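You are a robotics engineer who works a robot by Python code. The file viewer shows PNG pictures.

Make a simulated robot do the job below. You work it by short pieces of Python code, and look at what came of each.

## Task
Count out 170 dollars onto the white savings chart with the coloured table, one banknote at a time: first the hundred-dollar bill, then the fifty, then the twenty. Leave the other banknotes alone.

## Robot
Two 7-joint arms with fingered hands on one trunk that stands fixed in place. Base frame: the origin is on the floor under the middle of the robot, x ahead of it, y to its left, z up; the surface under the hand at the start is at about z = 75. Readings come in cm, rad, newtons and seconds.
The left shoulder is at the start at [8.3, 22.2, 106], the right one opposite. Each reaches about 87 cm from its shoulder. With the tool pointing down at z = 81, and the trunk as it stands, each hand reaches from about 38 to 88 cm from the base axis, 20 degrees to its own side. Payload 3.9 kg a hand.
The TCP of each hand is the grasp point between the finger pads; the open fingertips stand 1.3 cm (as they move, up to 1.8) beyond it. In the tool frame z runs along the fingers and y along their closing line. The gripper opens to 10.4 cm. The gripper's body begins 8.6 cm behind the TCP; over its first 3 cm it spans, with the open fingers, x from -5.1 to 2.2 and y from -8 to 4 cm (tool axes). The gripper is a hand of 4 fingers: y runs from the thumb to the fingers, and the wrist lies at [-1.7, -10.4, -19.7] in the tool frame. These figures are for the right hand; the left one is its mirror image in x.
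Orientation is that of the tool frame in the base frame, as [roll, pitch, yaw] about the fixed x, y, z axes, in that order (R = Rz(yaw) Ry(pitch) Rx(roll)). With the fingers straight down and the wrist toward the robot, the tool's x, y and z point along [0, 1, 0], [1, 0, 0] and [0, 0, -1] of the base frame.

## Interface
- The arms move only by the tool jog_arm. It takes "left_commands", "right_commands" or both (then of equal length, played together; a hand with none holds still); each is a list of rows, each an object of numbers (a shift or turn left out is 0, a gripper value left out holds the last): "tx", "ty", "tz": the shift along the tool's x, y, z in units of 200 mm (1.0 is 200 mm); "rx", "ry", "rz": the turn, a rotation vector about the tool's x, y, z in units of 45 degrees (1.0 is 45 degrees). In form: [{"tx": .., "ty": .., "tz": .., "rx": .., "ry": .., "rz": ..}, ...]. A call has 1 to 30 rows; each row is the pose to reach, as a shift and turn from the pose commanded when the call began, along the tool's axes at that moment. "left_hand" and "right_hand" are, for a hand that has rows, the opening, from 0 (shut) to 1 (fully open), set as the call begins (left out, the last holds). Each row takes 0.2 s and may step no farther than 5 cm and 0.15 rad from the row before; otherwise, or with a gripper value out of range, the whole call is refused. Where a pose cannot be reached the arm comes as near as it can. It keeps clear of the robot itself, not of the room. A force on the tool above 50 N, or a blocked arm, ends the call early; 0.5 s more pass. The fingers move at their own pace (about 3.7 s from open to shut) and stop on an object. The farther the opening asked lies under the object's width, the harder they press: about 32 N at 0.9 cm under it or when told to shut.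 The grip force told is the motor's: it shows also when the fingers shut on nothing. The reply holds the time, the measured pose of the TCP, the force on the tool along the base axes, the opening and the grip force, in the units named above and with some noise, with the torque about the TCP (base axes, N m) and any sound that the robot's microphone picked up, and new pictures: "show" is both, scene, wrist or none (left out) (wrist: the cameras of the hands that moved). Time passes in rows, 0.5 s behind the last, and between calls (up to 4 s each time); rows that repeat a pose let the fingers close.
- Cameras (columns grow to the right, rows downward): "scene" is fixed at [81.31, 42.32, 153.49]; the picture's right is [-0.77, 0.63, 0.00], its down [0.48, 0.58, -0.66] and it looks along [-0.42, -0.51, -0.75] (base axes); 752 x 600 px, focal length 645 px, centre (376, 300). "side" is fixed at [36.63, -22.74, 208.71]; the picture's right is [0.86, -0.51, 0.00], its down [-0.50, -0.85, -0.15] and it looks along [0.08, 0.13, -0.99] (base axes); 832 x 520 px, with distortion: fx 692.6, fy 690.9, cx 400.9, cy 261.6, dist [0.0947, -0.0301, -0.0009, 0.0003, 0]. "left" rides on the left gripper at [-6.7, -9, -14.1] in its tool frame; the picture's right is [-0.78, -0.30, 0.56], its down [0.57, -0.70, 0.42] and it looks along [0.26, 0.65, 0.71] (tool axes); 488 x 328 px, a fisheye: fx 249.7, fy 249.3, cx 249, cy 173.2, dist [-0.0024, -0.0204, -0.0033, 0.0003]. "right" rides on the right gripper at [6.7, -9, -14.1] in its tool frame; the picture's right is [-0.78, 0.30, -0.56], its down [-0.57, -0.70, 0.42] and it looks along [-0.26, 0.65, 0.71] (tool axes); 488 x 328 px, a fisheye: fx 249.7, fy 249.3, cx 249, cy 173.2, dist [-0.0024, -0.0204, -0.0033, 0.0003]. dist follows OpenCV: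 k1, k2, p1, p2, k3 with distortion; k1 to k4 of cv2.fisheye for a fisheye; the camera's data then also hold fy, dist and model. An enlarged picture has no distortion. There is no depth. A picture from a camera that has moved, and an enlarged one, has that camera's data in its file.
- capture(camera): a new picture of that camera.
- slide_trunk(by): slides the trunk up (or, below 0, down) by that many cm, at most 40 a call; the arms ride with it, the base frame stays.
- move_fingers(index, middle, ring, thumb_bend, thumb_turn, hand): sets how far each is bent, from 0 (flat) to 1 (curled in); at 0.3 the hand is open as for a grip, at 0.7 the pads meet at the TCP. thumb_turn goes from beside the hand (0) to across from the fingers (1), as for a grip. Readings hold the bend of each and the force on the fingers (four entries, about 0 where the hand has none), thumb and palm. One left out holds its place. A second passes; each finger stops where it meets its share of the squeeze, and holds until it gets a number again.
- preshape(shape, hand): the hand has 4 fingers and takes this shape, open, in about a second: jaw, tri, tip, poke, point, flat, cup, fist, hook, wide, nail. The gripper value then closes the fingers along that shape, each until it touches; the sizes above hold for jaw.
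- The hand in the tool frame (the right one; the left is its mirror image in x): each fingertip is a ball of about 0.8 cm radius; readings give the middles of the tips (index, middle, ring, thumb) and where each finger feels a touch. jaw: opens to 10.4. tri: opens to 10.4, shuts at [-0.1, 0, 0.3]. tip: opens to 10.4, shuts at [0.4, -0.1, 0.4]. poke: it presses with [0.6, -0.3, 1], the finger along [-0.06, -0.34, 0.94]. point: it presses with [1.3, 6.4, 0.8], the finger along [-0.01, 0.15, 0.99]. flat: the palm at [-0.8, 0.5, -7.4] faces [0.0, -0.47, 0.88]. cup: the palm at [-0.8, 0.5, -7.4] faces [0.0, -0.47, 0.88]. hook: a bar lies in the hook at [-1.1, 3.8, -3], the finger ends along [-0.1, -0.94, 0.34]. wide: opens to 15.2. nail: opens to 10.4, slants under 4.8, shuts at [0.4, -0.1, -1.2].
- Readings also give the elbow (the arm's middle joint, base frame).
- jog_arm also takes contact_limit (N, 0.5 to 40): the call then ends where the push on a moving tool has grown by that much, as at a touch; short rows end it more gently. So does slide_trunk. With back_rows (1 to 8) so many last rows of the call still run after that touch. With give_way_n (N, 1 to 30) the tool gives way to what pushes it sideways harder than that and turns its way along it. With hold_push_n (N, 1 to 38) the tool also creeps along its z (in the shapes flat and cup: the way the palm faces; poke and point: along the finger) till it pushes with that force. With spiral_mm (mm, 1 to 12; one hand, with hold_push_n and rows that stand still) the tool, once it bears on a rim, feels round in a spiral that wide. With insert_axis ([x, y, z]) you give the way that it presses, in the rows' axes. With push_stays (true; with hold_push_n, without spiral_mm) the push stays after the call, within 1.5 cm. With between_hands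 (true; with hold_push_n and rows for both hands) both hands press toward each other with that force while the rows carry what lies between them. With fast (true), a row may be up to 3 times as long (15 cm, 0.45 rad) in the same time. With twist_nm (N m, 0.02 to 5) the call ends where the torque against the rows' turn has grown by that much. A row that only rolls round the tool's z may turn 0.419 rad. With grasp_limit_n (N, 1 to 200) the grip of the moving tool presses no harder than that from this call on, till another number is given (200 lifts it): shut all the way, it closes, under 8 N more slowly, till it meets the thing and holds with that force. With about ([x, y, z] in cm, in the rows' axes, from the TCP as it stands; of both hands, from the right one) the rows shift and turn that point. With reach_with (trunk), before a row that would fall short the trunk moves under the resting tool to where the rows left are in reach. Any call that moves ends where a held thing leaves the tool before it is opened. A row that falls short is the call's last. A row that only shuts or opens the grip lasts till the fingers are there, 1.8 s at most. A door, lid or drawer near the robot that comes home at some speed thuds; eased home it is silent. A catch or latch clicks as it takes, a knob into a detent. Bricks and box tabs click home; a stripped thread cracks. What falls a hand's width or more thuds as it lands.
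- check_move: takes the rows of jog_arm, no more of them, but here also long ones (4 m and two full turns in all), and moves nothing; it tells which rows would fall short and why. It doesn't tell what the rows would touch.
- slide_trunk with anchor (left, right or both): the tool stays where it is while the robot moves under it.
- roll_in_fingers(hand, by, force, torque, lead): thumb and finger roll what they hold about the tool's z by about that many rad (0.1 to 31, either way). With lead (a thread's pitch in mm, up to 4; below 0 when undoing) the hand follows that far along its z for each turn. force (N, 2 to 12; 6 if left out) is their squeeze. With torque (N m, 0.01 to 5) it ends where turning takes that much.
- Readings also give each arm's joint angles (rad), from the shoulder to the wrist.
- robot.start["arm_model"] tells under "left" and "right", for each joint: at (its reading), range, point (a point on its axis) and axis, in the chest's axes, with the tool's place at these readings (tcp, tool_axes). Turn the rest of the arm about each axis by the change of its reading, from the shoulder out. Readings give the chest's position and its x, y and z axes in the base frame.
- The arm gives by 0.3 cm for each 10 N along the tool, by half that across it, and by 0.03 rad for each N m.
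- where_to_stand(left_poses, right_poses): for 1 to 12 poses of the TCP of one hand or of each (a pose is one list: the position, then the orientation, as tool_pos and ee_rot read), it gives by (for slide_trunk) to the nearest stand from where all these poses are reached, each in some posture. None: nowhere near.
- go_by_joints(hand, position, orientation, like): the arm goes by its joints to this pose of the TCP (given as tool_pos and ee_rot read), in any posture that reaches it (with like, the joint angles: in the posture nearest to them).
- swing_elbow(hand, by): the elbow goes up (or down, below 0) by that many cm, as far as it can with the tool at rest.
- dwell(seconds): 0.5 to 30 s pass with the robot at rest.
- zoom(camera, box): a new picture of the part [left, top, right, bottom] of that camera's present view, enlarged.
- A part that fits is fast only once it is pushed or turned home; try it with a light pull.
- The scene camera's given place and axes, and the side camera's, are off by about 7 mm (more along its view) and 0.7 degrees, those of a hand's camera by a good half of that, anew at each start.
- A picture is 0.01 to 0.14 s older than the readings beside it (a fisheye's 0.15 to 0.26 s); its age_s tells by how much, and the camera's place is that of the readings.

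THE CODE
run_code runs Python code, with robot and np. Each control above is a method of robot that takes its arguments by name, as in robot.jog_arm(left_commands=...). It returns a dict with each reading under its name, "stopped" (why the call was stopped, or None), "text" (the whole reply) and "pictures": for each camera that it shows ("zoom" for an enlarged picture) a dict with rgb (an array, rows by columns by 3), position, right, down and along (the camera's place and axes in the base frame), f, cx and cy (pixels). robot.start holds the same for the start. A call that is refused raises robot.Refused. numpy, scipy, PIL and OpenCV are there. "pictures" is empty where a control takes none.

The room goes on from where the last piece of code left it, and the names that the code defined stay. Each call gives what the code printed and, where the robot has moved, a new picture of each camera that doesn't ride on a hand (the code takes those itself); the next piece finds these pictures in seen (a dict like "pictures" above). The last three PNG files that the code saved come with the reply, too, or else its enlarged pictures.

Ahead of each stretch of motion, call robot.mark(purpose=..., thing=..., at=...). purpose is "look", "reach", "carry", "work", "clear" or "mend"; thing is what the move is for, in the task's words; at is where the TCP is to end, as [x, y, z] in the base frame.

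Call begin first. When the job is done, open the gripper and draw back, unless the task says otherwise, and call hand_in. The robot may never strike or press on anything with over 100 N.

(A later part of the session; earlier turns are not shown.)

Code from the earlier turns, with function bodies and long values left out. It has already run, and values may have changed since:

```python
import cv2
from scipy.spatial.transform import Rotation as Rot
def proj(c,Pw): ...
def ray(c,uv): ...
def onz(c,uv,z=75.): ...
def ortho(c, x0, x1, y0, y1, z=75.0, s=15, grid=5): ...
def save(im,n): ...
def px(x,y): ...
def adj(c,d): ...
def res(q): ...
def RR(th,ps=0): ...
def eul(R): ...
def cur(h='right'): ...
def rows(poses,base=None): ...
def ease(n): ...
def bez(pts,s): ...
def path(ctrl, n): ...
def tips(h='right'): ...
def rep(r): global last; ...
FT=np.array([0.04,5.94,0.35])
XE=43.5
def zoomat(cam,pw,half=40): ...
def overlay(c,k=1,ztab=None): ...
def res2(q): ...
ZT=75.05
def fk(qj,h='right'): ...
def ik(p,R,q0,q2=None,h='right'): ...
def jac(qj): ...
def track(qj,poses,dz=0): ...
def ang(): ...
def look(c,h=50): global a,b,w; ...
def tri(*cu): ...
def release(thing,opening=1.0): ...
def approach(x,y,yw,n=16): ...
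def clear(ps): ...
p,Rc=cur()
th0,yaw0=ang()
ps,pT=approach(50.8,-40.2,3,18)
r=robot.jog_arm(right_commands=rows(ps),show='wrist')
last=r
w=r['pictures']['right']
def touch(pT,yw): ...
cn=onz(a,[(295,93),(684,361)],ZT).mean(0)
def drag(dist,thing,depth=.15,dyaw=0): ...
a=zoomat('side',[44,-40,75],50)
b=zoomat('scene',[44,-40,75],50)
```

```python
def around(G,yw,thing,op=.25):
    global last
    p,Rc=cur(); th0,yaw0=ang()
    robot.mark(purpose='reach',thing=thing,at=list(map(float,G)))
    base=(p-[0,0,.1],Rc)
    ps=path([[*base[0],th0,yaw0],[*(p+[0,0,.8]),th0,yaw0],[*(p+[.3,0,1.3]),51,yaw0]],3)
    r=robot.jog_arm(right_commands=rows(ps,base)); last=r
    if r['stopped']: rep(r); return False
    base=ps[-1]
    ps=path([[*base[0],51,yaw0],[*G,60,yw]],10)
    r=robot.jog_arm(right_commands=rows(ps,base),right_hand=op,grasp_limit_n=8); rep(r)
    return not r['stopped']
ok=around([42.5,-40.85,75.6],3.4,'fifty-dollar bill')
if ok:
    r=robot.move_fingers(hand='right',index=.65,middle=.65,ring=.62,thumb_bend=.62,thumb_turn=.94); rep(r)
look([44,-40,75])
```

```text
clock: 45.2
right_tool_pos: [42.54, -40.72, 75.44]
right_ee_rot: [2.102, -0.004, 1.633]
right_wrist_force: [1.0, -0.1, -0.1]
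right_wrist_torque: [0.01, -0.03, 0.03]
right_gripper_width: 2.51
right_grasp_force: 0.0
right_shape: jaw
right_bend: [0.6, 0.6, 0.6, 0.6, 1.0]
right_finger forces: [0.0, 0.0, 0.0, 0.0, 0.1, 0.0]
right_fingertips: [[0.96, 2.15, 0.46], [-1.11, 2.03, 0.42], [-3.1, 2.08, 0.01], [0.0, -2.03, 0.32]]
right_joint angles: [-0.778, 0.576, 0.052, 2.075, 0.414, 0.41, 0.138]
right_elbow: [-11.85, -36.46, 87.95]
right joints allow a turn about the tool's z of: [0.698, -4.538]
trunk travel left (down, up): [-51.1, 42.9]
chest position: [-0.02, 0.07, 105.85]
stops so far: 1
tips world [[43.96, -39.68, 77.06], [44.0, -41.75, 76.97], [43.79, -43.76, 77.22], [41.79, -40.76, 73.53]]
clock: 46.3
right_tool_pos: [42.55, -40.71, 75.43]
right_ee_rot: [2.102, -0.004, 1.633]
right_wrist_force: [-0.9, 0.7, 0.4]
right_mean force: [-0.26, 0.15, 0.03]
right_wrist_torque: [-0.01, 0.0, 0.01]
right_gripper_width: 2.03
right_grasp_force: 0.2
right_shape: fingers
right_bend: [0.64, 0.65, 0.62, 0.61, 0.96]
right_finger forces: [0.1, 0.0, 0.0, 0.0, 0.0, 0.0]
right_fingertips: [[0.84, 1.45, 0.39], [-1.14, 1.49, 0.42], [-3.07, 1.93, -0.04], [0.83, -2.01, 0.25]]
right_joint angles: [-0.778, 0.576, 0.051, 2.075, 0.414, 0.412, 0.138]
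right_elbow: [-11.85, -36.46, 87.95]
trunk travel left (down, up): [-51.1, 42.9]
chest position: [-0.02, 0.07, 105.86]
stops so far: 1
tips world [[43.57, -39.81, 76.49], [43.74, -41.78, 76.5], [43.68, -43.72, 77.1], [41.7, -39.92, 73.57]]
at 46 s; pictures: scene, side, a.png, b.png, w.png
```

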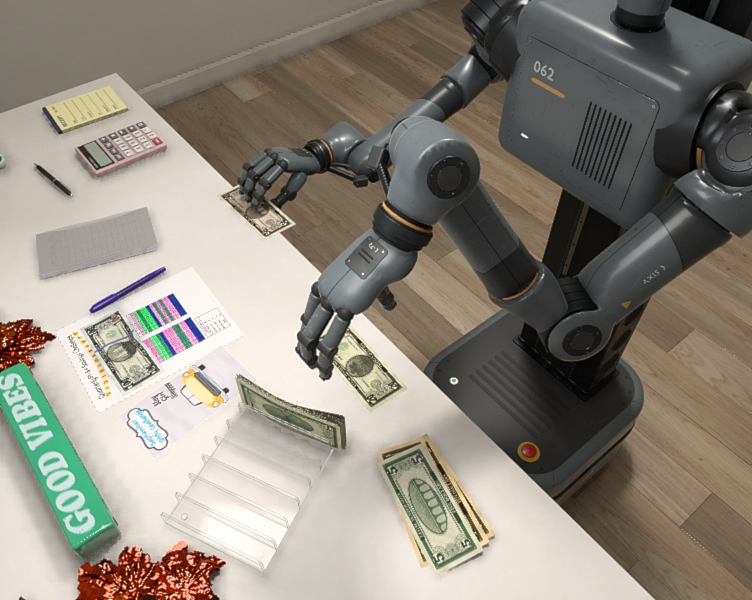

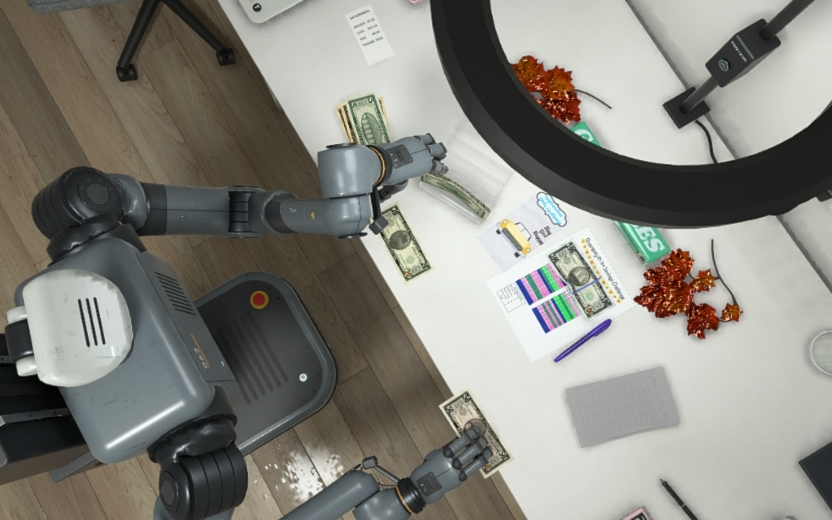

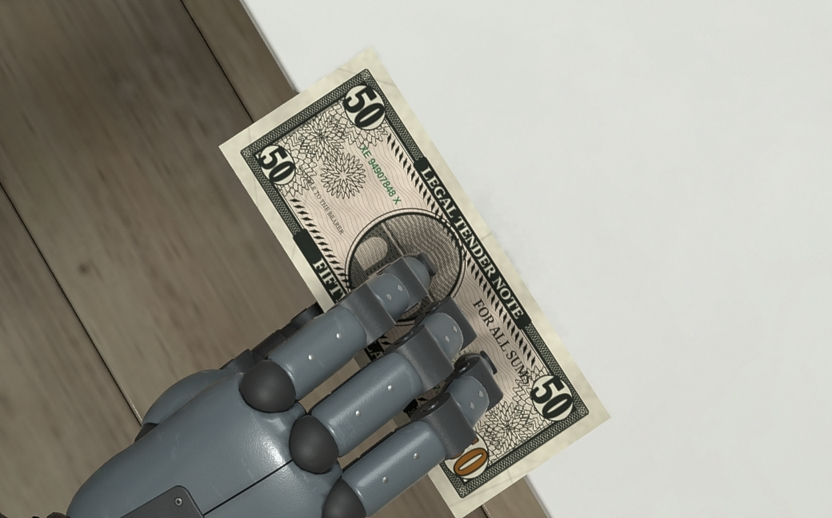

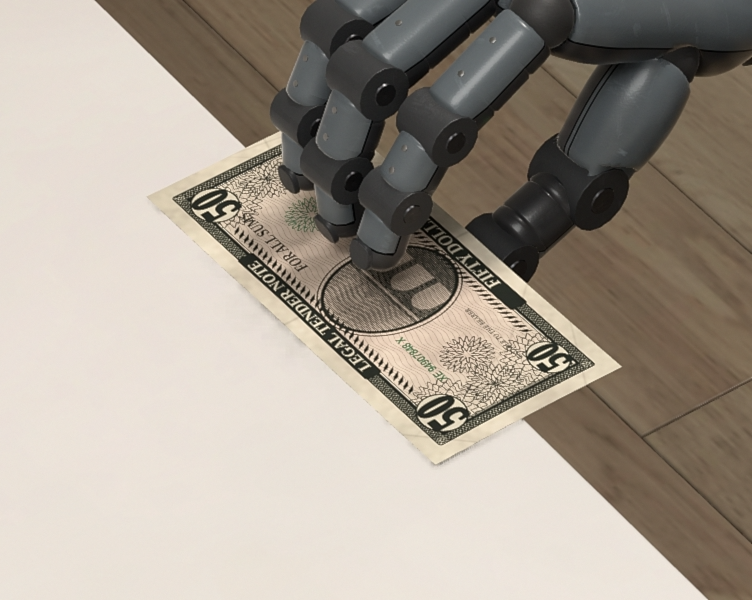

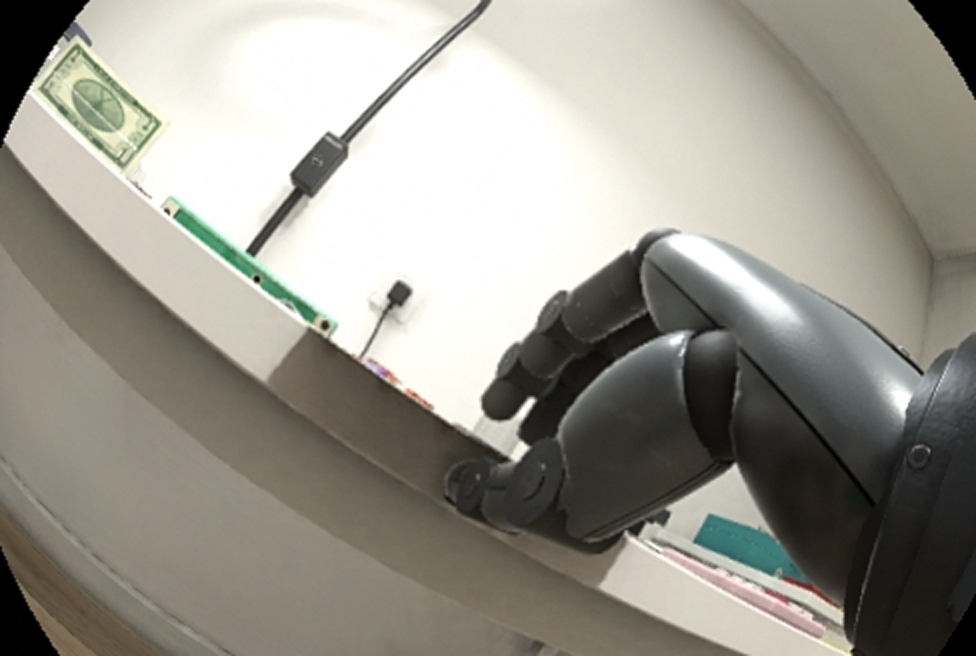

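```python
print(onz(a,[(219,147),(611,417)],ZT).mean(0))
r=robot.move_fingers(hand='right',index=.72,middle=.68,thumb_bend=.72,thumb_turn=.952); rep(r)
look([44,-40,75],40)
```

```text
[ 43.54045003 -40.5643605   75.05      ]
clock: 47.5
right_tool_pos: [42.55, -40.71, 75.43]
right_ee_rot: [2.102, -0.004, 1.633]
right_wrist_force: [0.5, 0.3, -0.4]
right_mean force: [0.34, 0.05, 0.12]
right_wrist_torque: [0.01, 0.02, 0.02]
right_gripper_width: 0.04
right_grasp_force: 0.0
right_shape: fingers
right_bend: [0.71, 0.68, 0.62, 0.69, 0.98]
right_finger forces: [0.0, 0.0, 0.0, 0.0, 0.1, 0.0]
right_fingertips: [[0.68, 0.63, 0.3], [-1.1, 1.03, 0.4], [-3.07, 1.93, -0.04], [0.61, -0.89, 0.32]]
right_joint angles: [-0.778, 0.576, 0.051, 2.075, 0.414, 0.412, 0.138]
right_elbow: [-11.85, -36.46, 87.95]
trunk travel left (down, up): [-51.1, 42.9]
chest position: [-0.02, 0.07, 105.86]
stops so far: 1
tips world [[43.08, -40.0, 75.82], [43.48, -41.76, 76.11], [43.68, -43.72, 77.1], [42.34, -40.11, 74.5]]
at 48 s; pictures: scene, side, a.png, b.png, w.png
```

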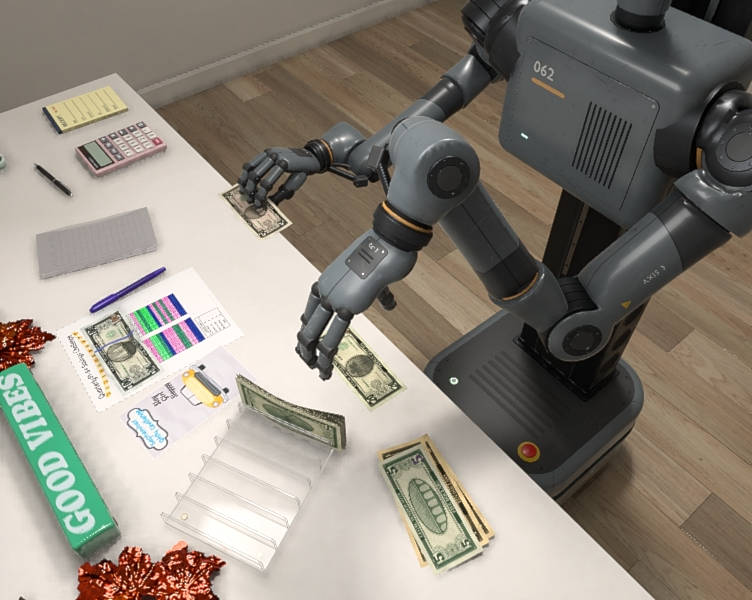

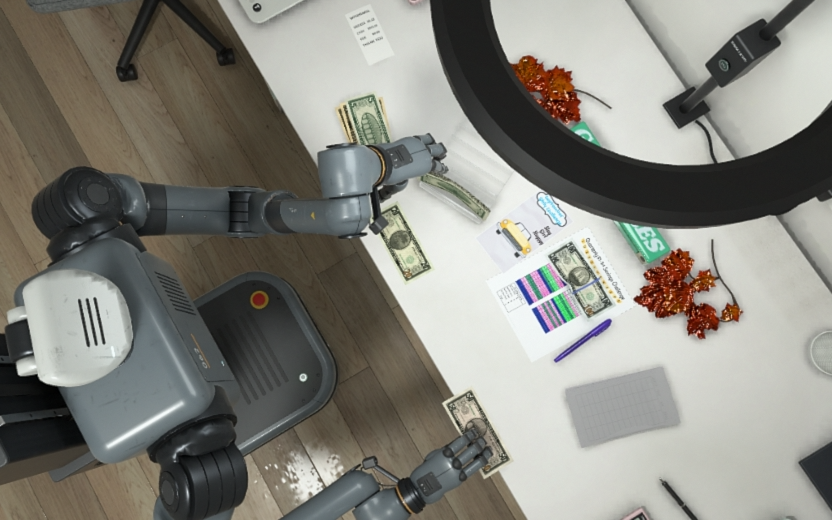

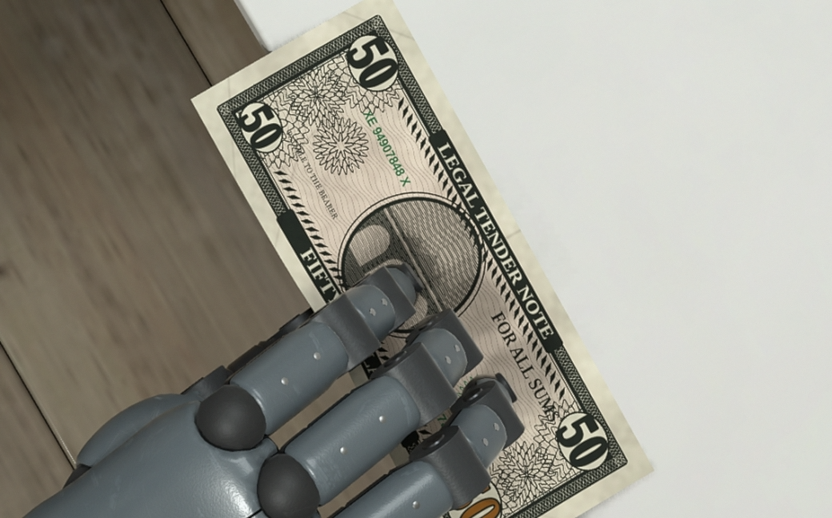

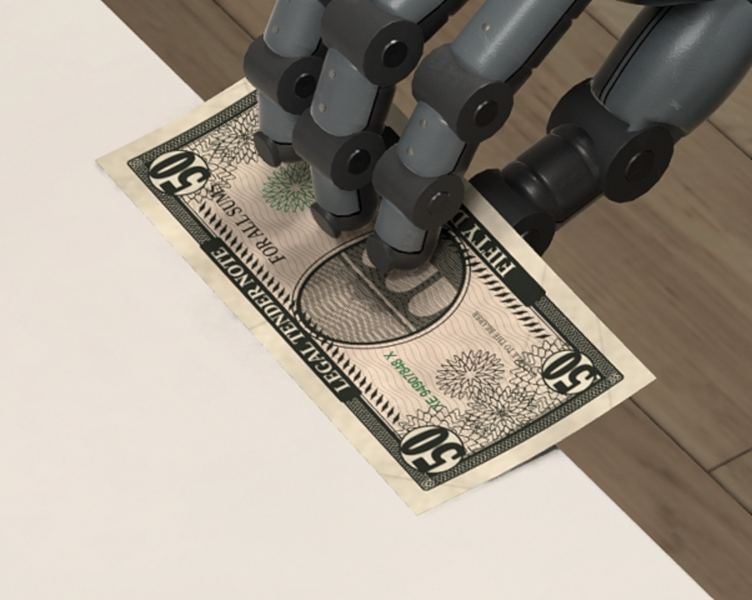

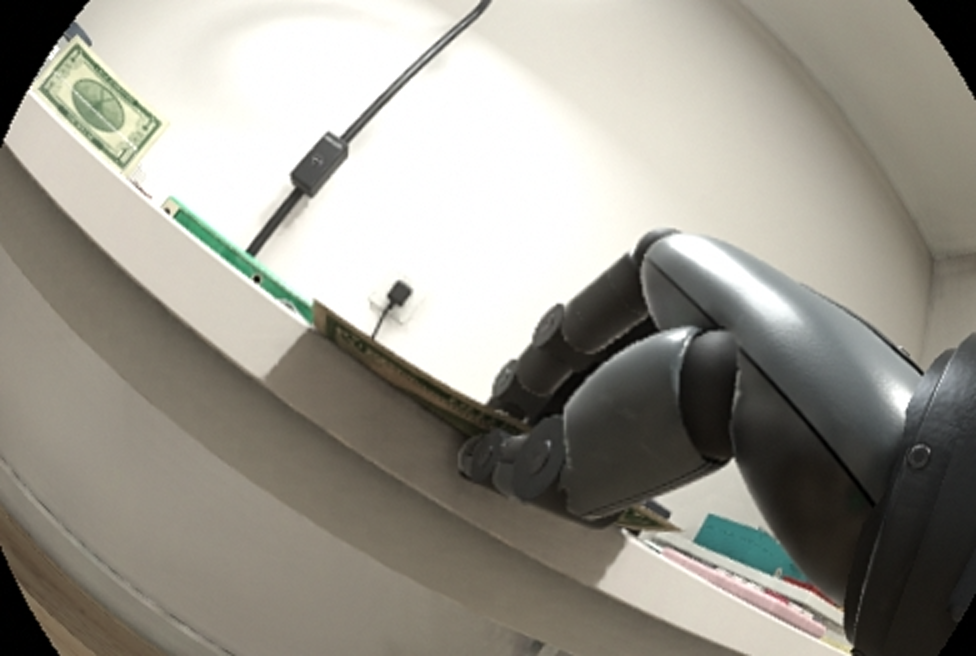

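```python
r=robot.move_fingers(hand='right',index=.755); rep(r)
look([44,-40,75],40)
```

```text
clock: 48.5
right_tool_pos: [42.55, -40.71, 75.43]
right_ee_rot: [2.102, -0.004, 1.633]
right_wrist_force: [0.7, 0.2, -0.5]
right_mean force: [0.33, -0.03, -0.07]
right_wrist_torque: [0.02, 0.02, 0.02]
right_gripper_width: 0.04
right_grasp_force: 0.1
right_shape: fingers
right_bend: [0.71, 0.68, 0.62, 0.68, 0.98]
right_finger forces: [0.1, 0.0, 0.1, 0.0, 0.1, 0.1]
right_fingertips: [[0.67, 0.61, 0.18], [-1.1, 1.03, 0.4], [-3.07, 1.93, -0.04], [0.61, -0.89, 0.32]]
right_joint angles: [-0.778, 0.576, 0.051, 2.075, 0.414, 0.412, 0.138]
right_elbow: [-11.85, -36.46, 87.95]
trunk travel left (down, up): [-51.1, 42.9]
chest position: [-0.02, 0.07, 105.86]
stops so far: 1
tips world [[42.97, -40.01, 75.87], [43.48, -41.76, 76.11], [43.68, -43.72, 77.1], [42.34, -40.11, 74.5]]
at 49 s; pictures: scene, side, a.png, b.png, w.png
```

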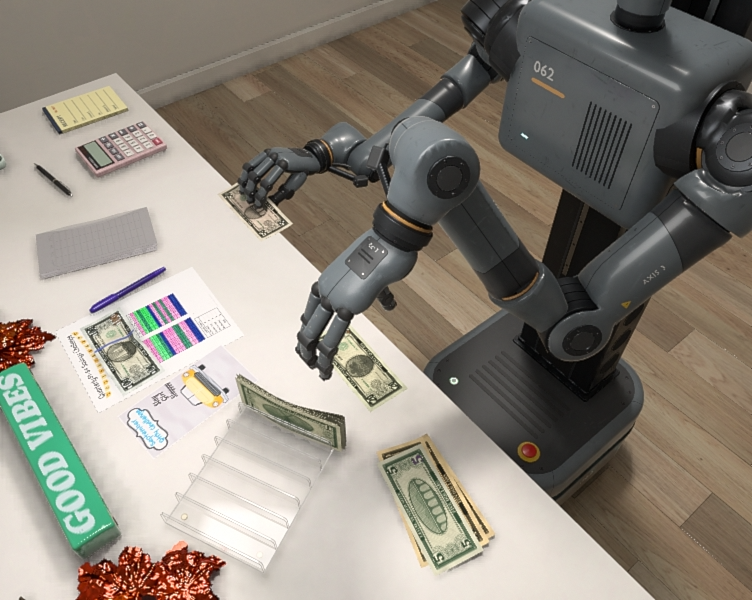

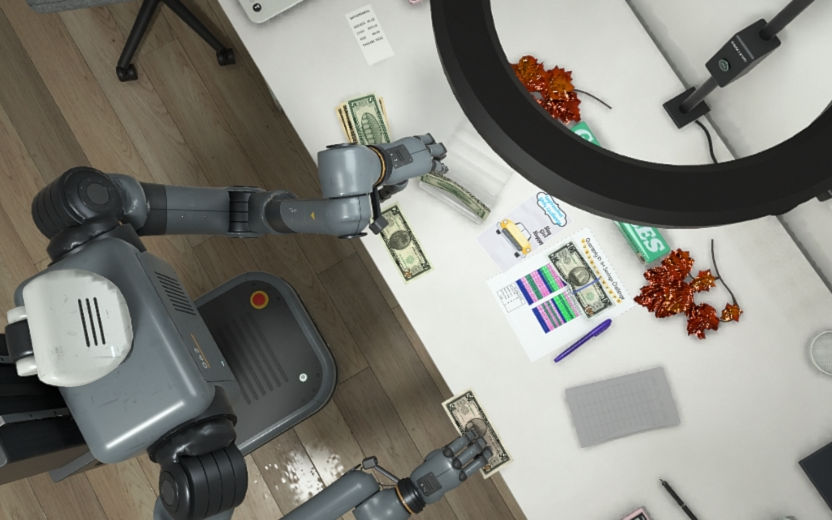

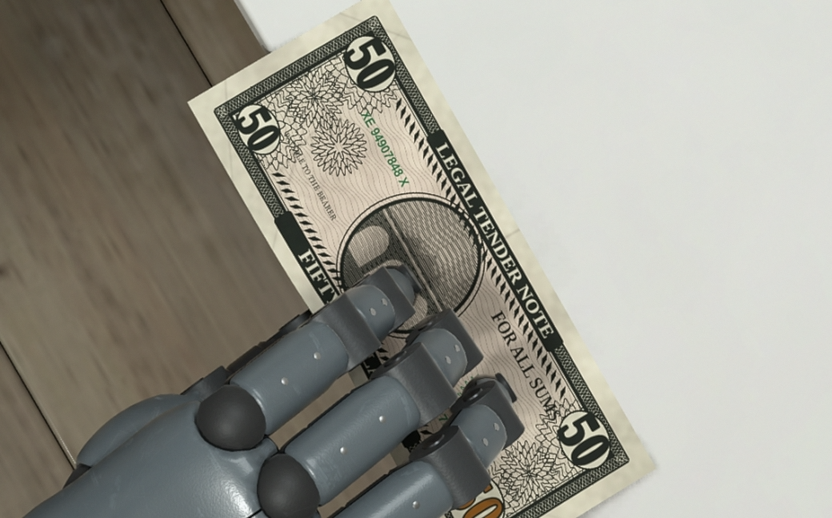

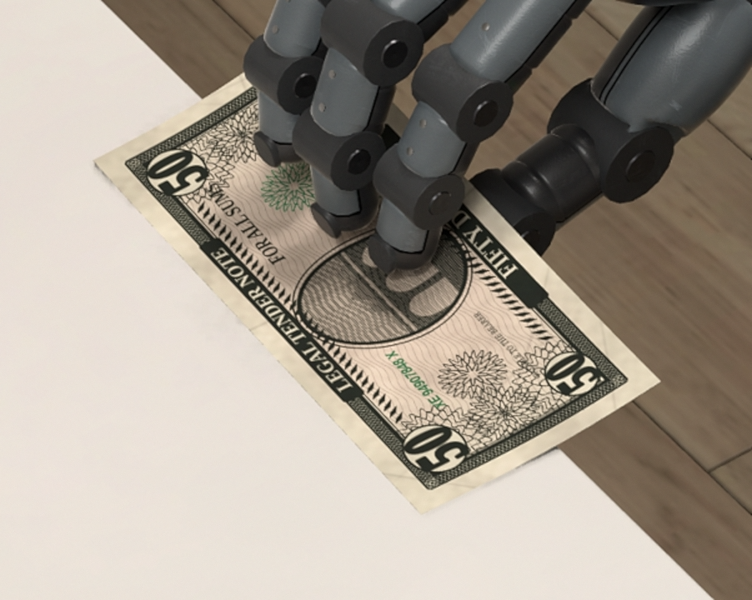

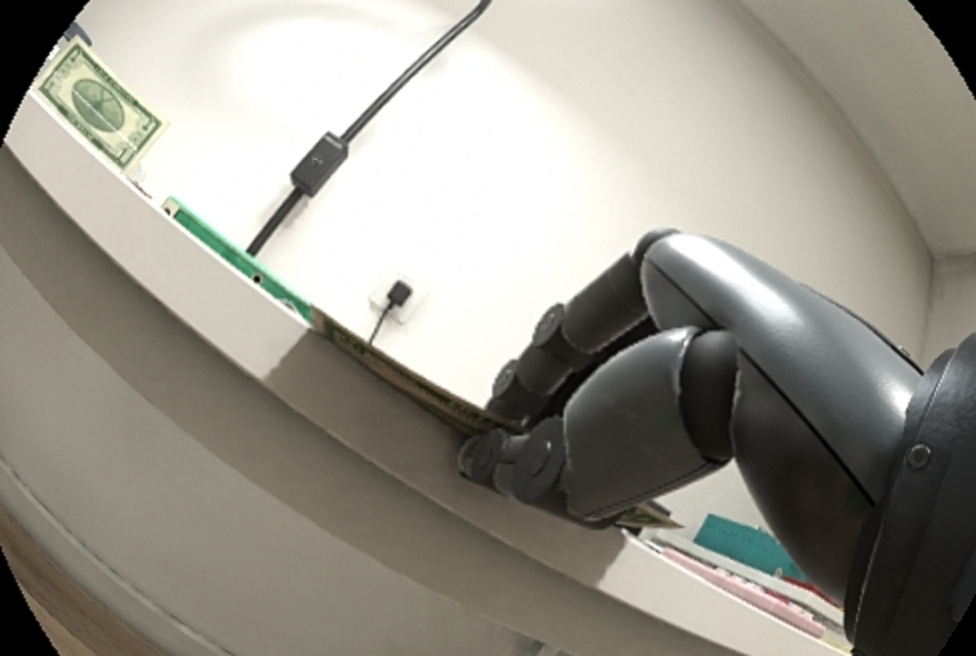

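```python
p,Rc=cur(); th0,yaw0=ang()
ps=path([[*p,th0,yaw0],[p[0],p[1],80,59,yaw0],[46,p[1]+1,82.5,54,3],[54,-35,83.5,44,2]],10)
rw=rows(ps); ck=robot.check_move(right_commands=rw)['text']; print(ck)
if ck.startswith('every'):
    robot.mark(purpose='carry',thing='fifty-dollar bill',at=[70,-26.8,78.5])
    r=robot.jog_arm(right_commands=rw); rep(r)
    look(cur()[0]+[2,0,-1])
```

```text
every row is in reach
right fingertips at the last pose, as now bent (base frame): [[54.5, -34.4, 84.0], [55.0, -36.2, 84.1], [55.4, -38.2, 85.0], [53.5, -34.5, 82.9]]
clock: 51.1
right_tool_pos: [53.97, -35.2, 83.73]
right_ee_rot: [2.371, 0.0, 1.6]
right_wrist_force: [0.3, 0.3, 0.2]
right_wrist_torque: [0.05, 0.05, 0.01]
right_gripper_width: 0.04
right_grasp_force: 0.0
right_shape: fingers
right_bend: [0.71, 0.68, 0.62, 0.68, 0.98]
right_finger forces: [0.0, 0.1, 0.1, 0.0, 0.0, 0.1]
right_fingertips: [[0.67, 0.61, 0.18], [-1.1, 1.03, 0.4], [-3.07, 1.93, -0.04], [0.61, -0.89, 0.32]]
right_joint angles: [-0.342, 0.449, 0.08, 2.267, 0.257, -0.497, 0.227]
right_elbow: [-0.38, -34.51, 80.42]
right joints allow a turn about the tool's z of: [0.524, -5.411]
trunk travel left (down, up): [-51.1, 42.9]
chest position: [-0.02, 0.06, 105.86]
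stops so far: 1
tips world [[54.51, -34.51, 84.03], [55.02, -36.27, 84.16], [55.42, -38.23, 85.1], [53.54, -34.6, 82.88]]
at 51 s; pictures: scene, side, a.png, b.png, w.png
```

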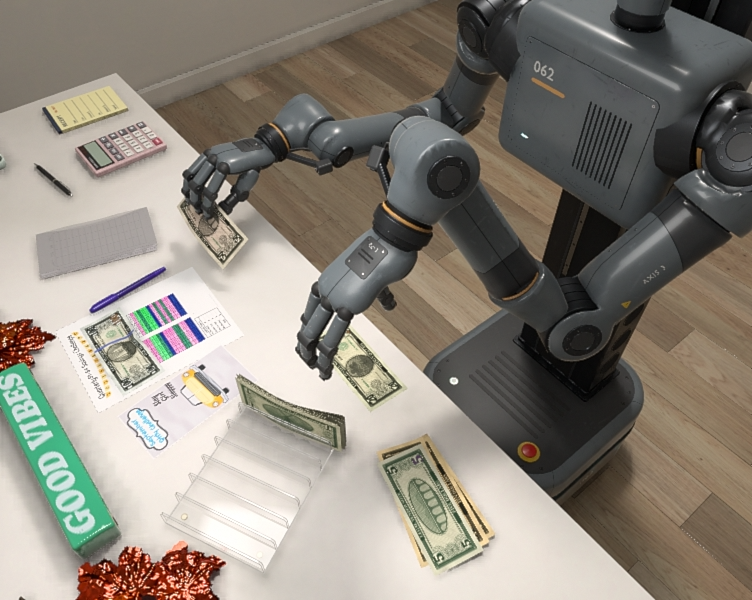

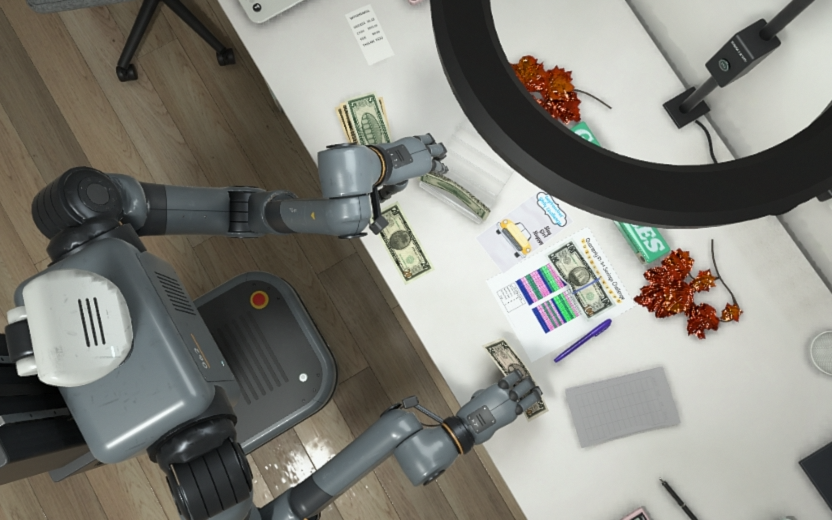

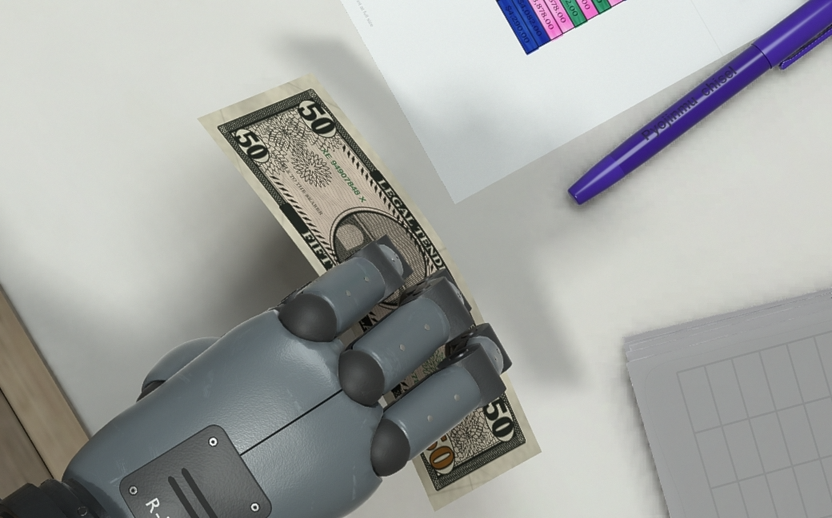

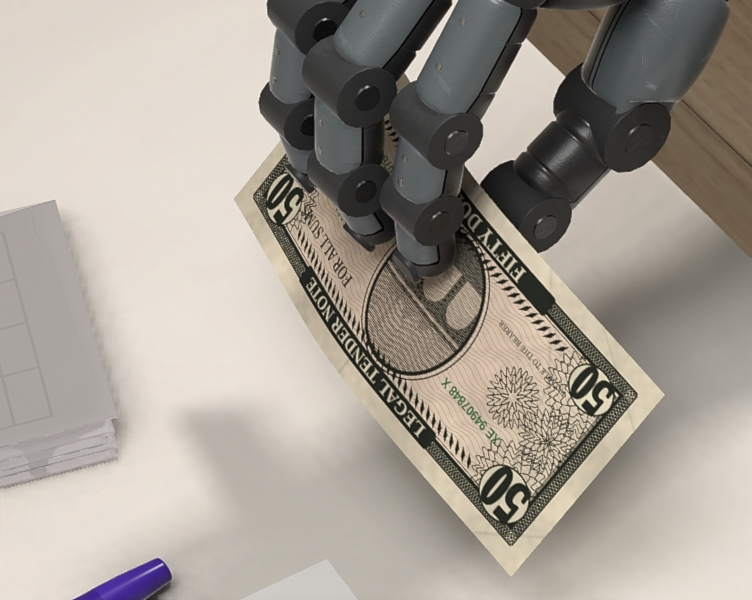

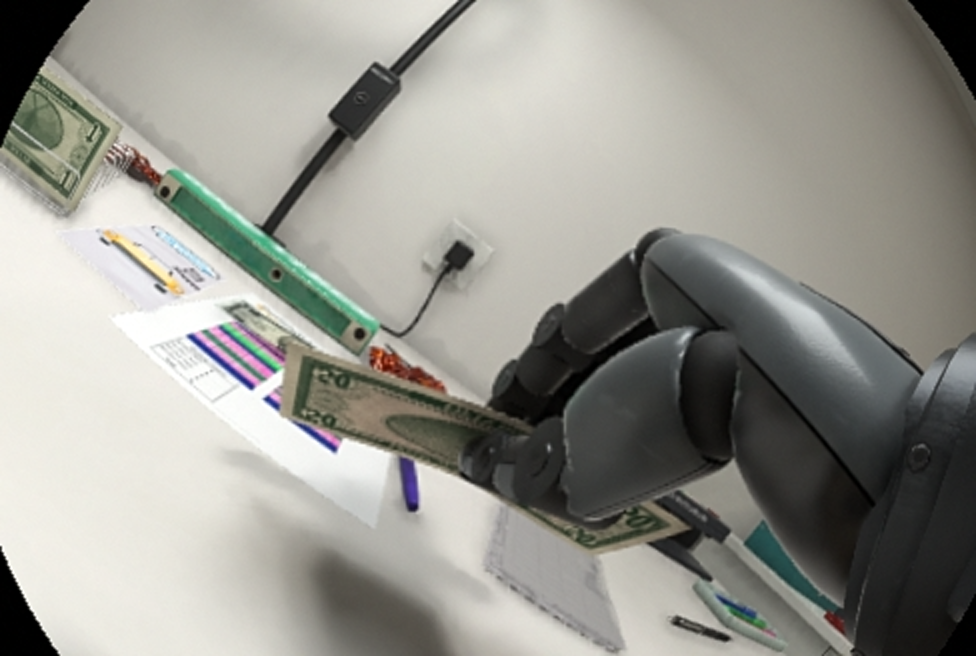

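```python
p,Rc=cur(); NT=[]
for nm,u1,u2 in [('nl',(197,120),(666,396)),('fl',(309,73),(512,577)),('fr',(542,451),(233,199)),('fm',(446,247),(335,372))]:
    x=tri((a,u1),(b,u2)); NT.append(Rc.T@(x-p)); print(nm,x.round(2),NT[-1].round(2),(proj(a,x)-u1).round(1))
NT=np.array(NT)
for th in (25,30,35):
    print(th,(NT@RR(th,0).T).round(1).tolist())
    pp=np.array([71,-26.8,78.5]); qq=track(last['right_joint angles'],path([[*p,*ang()],[*pp,th,0]],10)); print('   ',qq.round(2),fk(qq)[0][3:7].round(1).tolist())
```

```text
nl [ 51.87 -27.18  82.78] [ 8.08 -2.   -0.61] [-0.2 -0.2]
fl [ 56.8  -27.98  78.5 ] [ 7.14 -1.46  5.87] [ 1.1 -0.2]
fr [ 56.44 -43.16  81.1 ] [-8.03 -0.23  3.45] [ 0.3 -0.1]
fm [ 57.41 -35.56  80.68] [-0.46  0.34  4.58] [ 1.5 -0.2]
25 [[-2.1, 8.1, -0.3], [1.2, 7.1, -5.9], [1.3, -8.0, -3.2], [2.2, -0.5, -4.0]]
    [ 0.34  0.33 -0.14  1.65  0.08 -0.88  0.33] [[20.2, -30.3, 81.1], [31.3, -28.4, 82.2], [53.2, -28.5, 91.9], [58.1, -28.5, 89.3]]
30 [[-2.0, 8.1, -0.5], [1.7, 7.1, -5.8], [1.5, -8.0, -3.1], [2.6, -0.5, -3.8]]
    [ 0.3   0.28 -0.11  1.66  0.02 -0.77  0.31] [[18.9, -29.1, 80.1], [30.1, -27.5, 81.0], [52.1, -28.5, 90.3], [57.2, -28.5, 88.1]]
35 [[-2.0, 8.1, -0.6], [2.2, 7.1, -5.6], [1.8, -8.0, -3.0], [2.9, -0.5, -3.6]]
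    [ 0.26  0.22 -0.08  1.66 -0.03 -0.65  0.28] [[17.7, -27.7, 79.3], [28.9, -26.5, 79.9], [51.2, -28.5, 88.6], [56.4, -28.5, 86.9]]
at 51 s; pictures: none, as the robot has not moved
```

```python
p,Rc=cur(); th0,yaw0=ang()
def rolled(ps,deg):
    return [(pp,Rot.from_euler('x',deg*s,degrees=True).as_matrix()@Rk) for (pp,Rk),s in zip(ps,np.minimum(1,ease(len(ps))*1.15))]
T2=[69.1,-26.5,79.0]
ps=rolled(path([[*p,th0,yaw0],[61,-30,84.5,38,1],[68.3,-26.6,83.5,34,0],[*T2,34,0]],12),9)
print((ps[-1][0]+NT@ps[-1][1].T).round(1)); qq=track(last['right_joint angles'],ps); print(qq.round(2),fk(qq)[0][3:7].round(1).tolist())
rw=rows(ps); ck=robot.check_move(right_commands=rw)['text']; print(ck)
if ck.startswith('every') and fk(qq)[0][4][2]>78.5:
    robot.mark(purpose='carry',thing='fifty-dollar bill',at=T2)
    r=robot.jog_arm(right_commands=rw); rep(r)
    look(cur()[0]+[0,0,-2],55)
```

```text
[[ 67.1 -18.4  79.7]
 [ 71.2 -18.6  74.5]
 [ 70.8 -34.   74.8]
 [ 71.9 -26.4  75.4]]
[ 0.2   0.26 -0.07  1.75  0.09 -0.69  0.36] [[16.1, -29.1, 79.0], [27.3, -27.8, 80.1], [49.5, -29.8, 89.1], [54.7, -29.5, 87.3]]
every row is in reach
right fingertips at the last pose, as now bent (base frame): [[69.7, -25.7, 79.3], [70.1, -27.5, 79.0], [70.6, -29.6, 79.6], [68.5, -25.7, 78.3]]
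clock: 54.0
right_tool_pos: [69.07, -26.41, 79.11]
right_ee_rot: [2.548, -0.154, 1.568]
right_wrist_force: [-0.2, 0.1, 0.0]
right_wrist_torque: [-0.01, 0.03, -0.03]
right_gripper_width: 0.04
right_grasp_force: 0.1
right_shape: fingers
right_bend: [0.71, 0.68, 0.62, 0.68, 0.98]
right_finger forces: [0.0, 0.1, 0.1, 0.0, 0.1, 0.0]
right_fingertips: [[0.67, 0.61, 0.18], [-1.1, 1.03, 0.4], [-3.07, 1.93, -0.04], [0.61, -0.89, 0.32]]
right_joint angles: [0.204, 0.239, -0.068, 1.756, 0.086, -0.695, 0.347]
right_elbow: [16.22, -28.61, 79.01]
right joints allow a turn about the tool's z of: [0.524, -4.014]
trunk travel left (down, up): [-51.1, 42.9]
chest position: [-0.01, 0.06, 105.84]
stops so far: 1
tips world [[69.68, -25.78, 79.4], [70.14, -27.54, 79.18], [70.64, -29.62, 79.74], [68.51, -25.69, 78.45]]
at 54 s; pictures: scene, side, a.png, b.png, w.png
```

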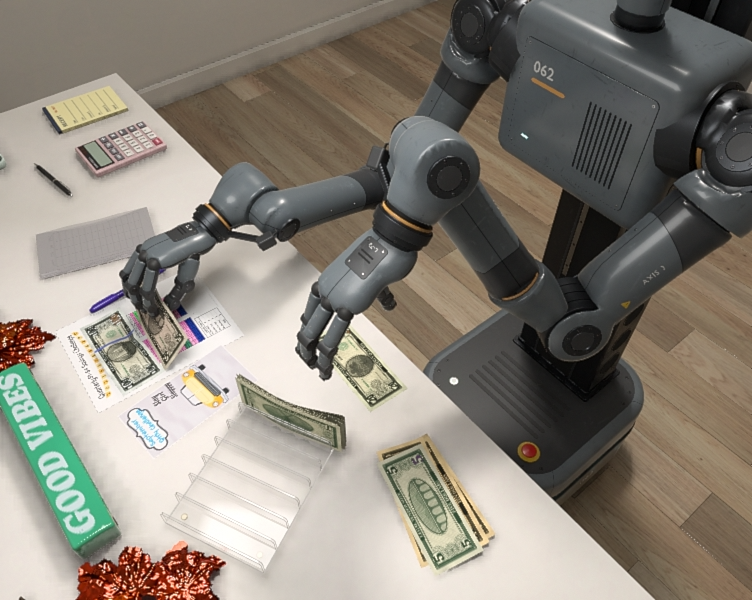

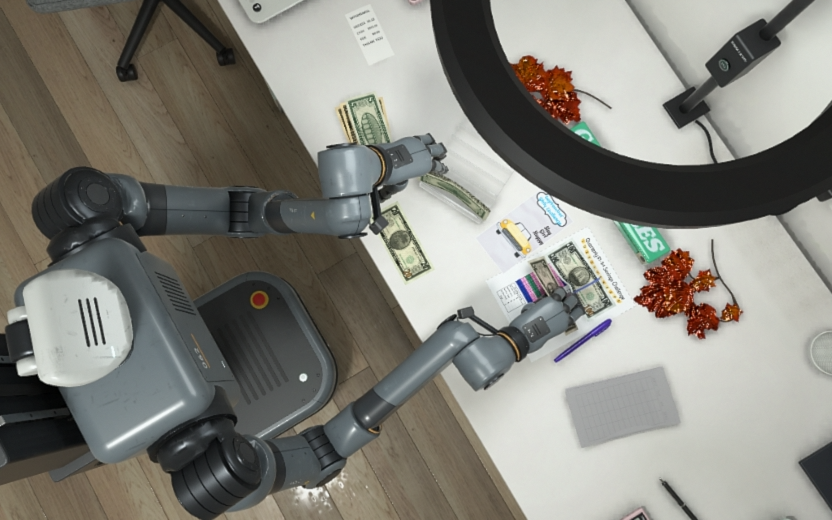

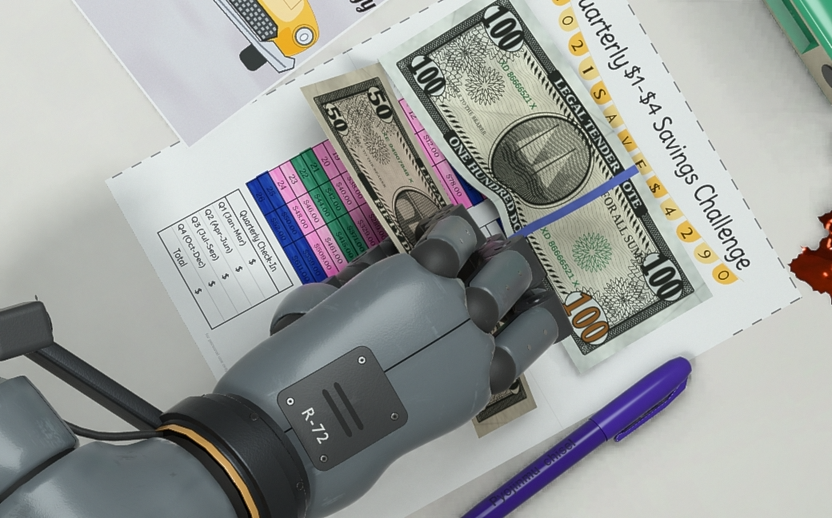

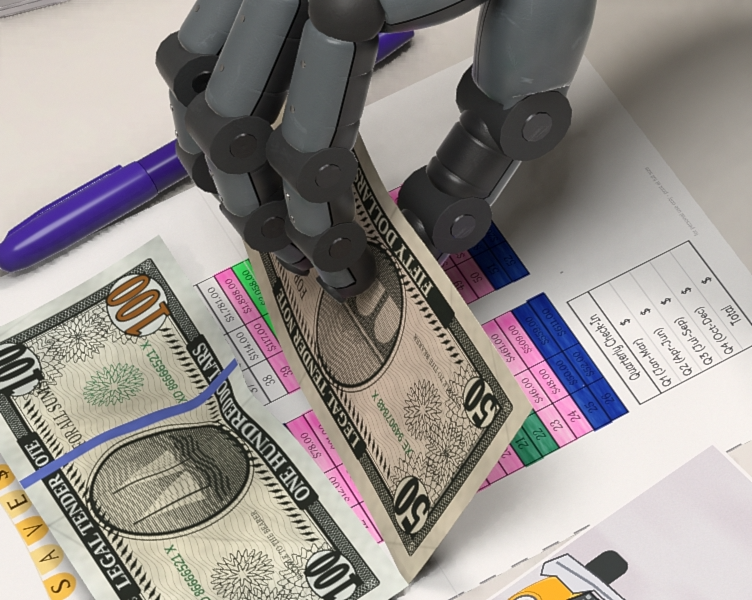

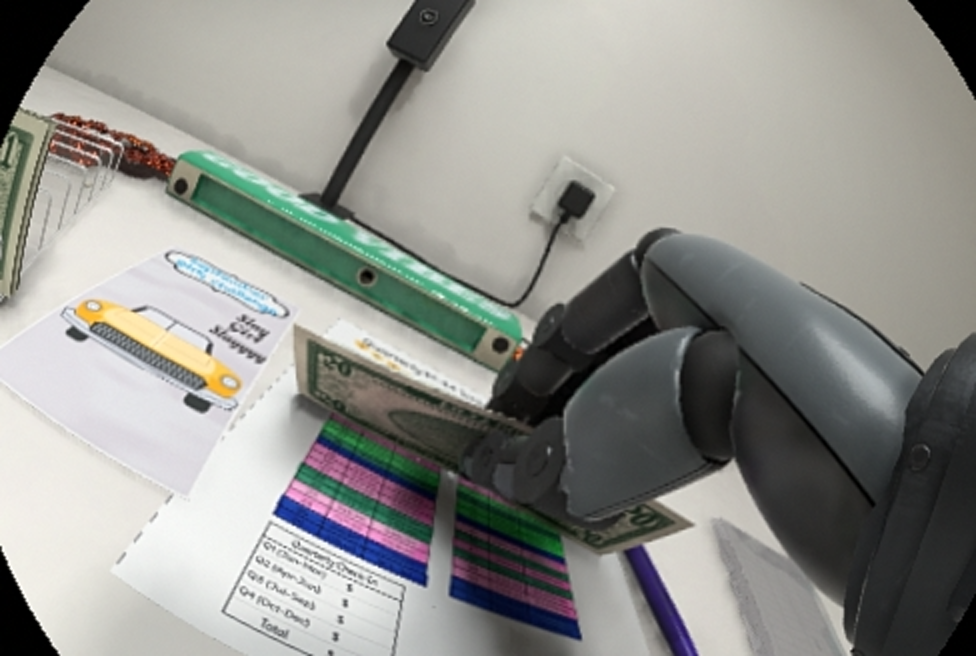

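```python
def release(thing,opening=1.0):
    p,Rc=cur()
    offs=[[0,0,0],[0,0,0],[0,0,.3],[-.1,0,1.3],[-.6,0,3.1],[-1.5,0,5.0],[-2.7,0,6.5],[-3.8,0,7.3],[-4.2,0,7.5]]
    ps=[(p+np.array(o),Rc) for o in offs]
    robot.mark(purpose='clear',thing=thing,at=ps[-1][0].tolist())
    r=robot.jog_arm(right_commands=rows(ps),right_hand=opening); rep(r)
release('fifty-dollar bill')
look([70,-26,75],60)
```

```text
clock: 61.0
right_tool_pos: [64.99, -26.49, 86.51]
right_ee_rot: [2.546, -0.151, 1.572]
right_wrist_force: [-0.7, 0.5, 0.7]
right_wrist_torque: [0.0, 0.02, 0.01]
right_gripper_width: 9.79
right_grasp_force: 0.1
right_shape: jaw
right_bend: [0.31, 0.3, 0.31, 0.08, 0.98]
right_finger forces: [0.1, 0.1, 0.1, 0.1, 0.0, 0.0]
right_fingertips: [[1.17, 5.92, 0.24], [-1.03, 6.02, 0.35], [-3.54, 5.84, -0.02], [0.01, -6.13, 0.13]]
right_joint angles: [0.169, 0.293, -0.045, 2.026, 0.124, -0.925, 0.368]
right_elbow: [15.45, -30.08, 78.96]
right joints allow a turn about the tool's z of: [0.698, -4.014]
trunk travel left (down, up): [-51.1, 42.9]
chest position: [-0.02, 0.07, 105.83]
stops so far: 1
tips world [[70.02, -25.8, 89.77], [70.17, -27.97, 89.41], [69.82, -30.48, 89.23], [59.99, -25.95, 83.01]]
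at 61 s; pictures: scene, side, a.png, b.png, w.png
```

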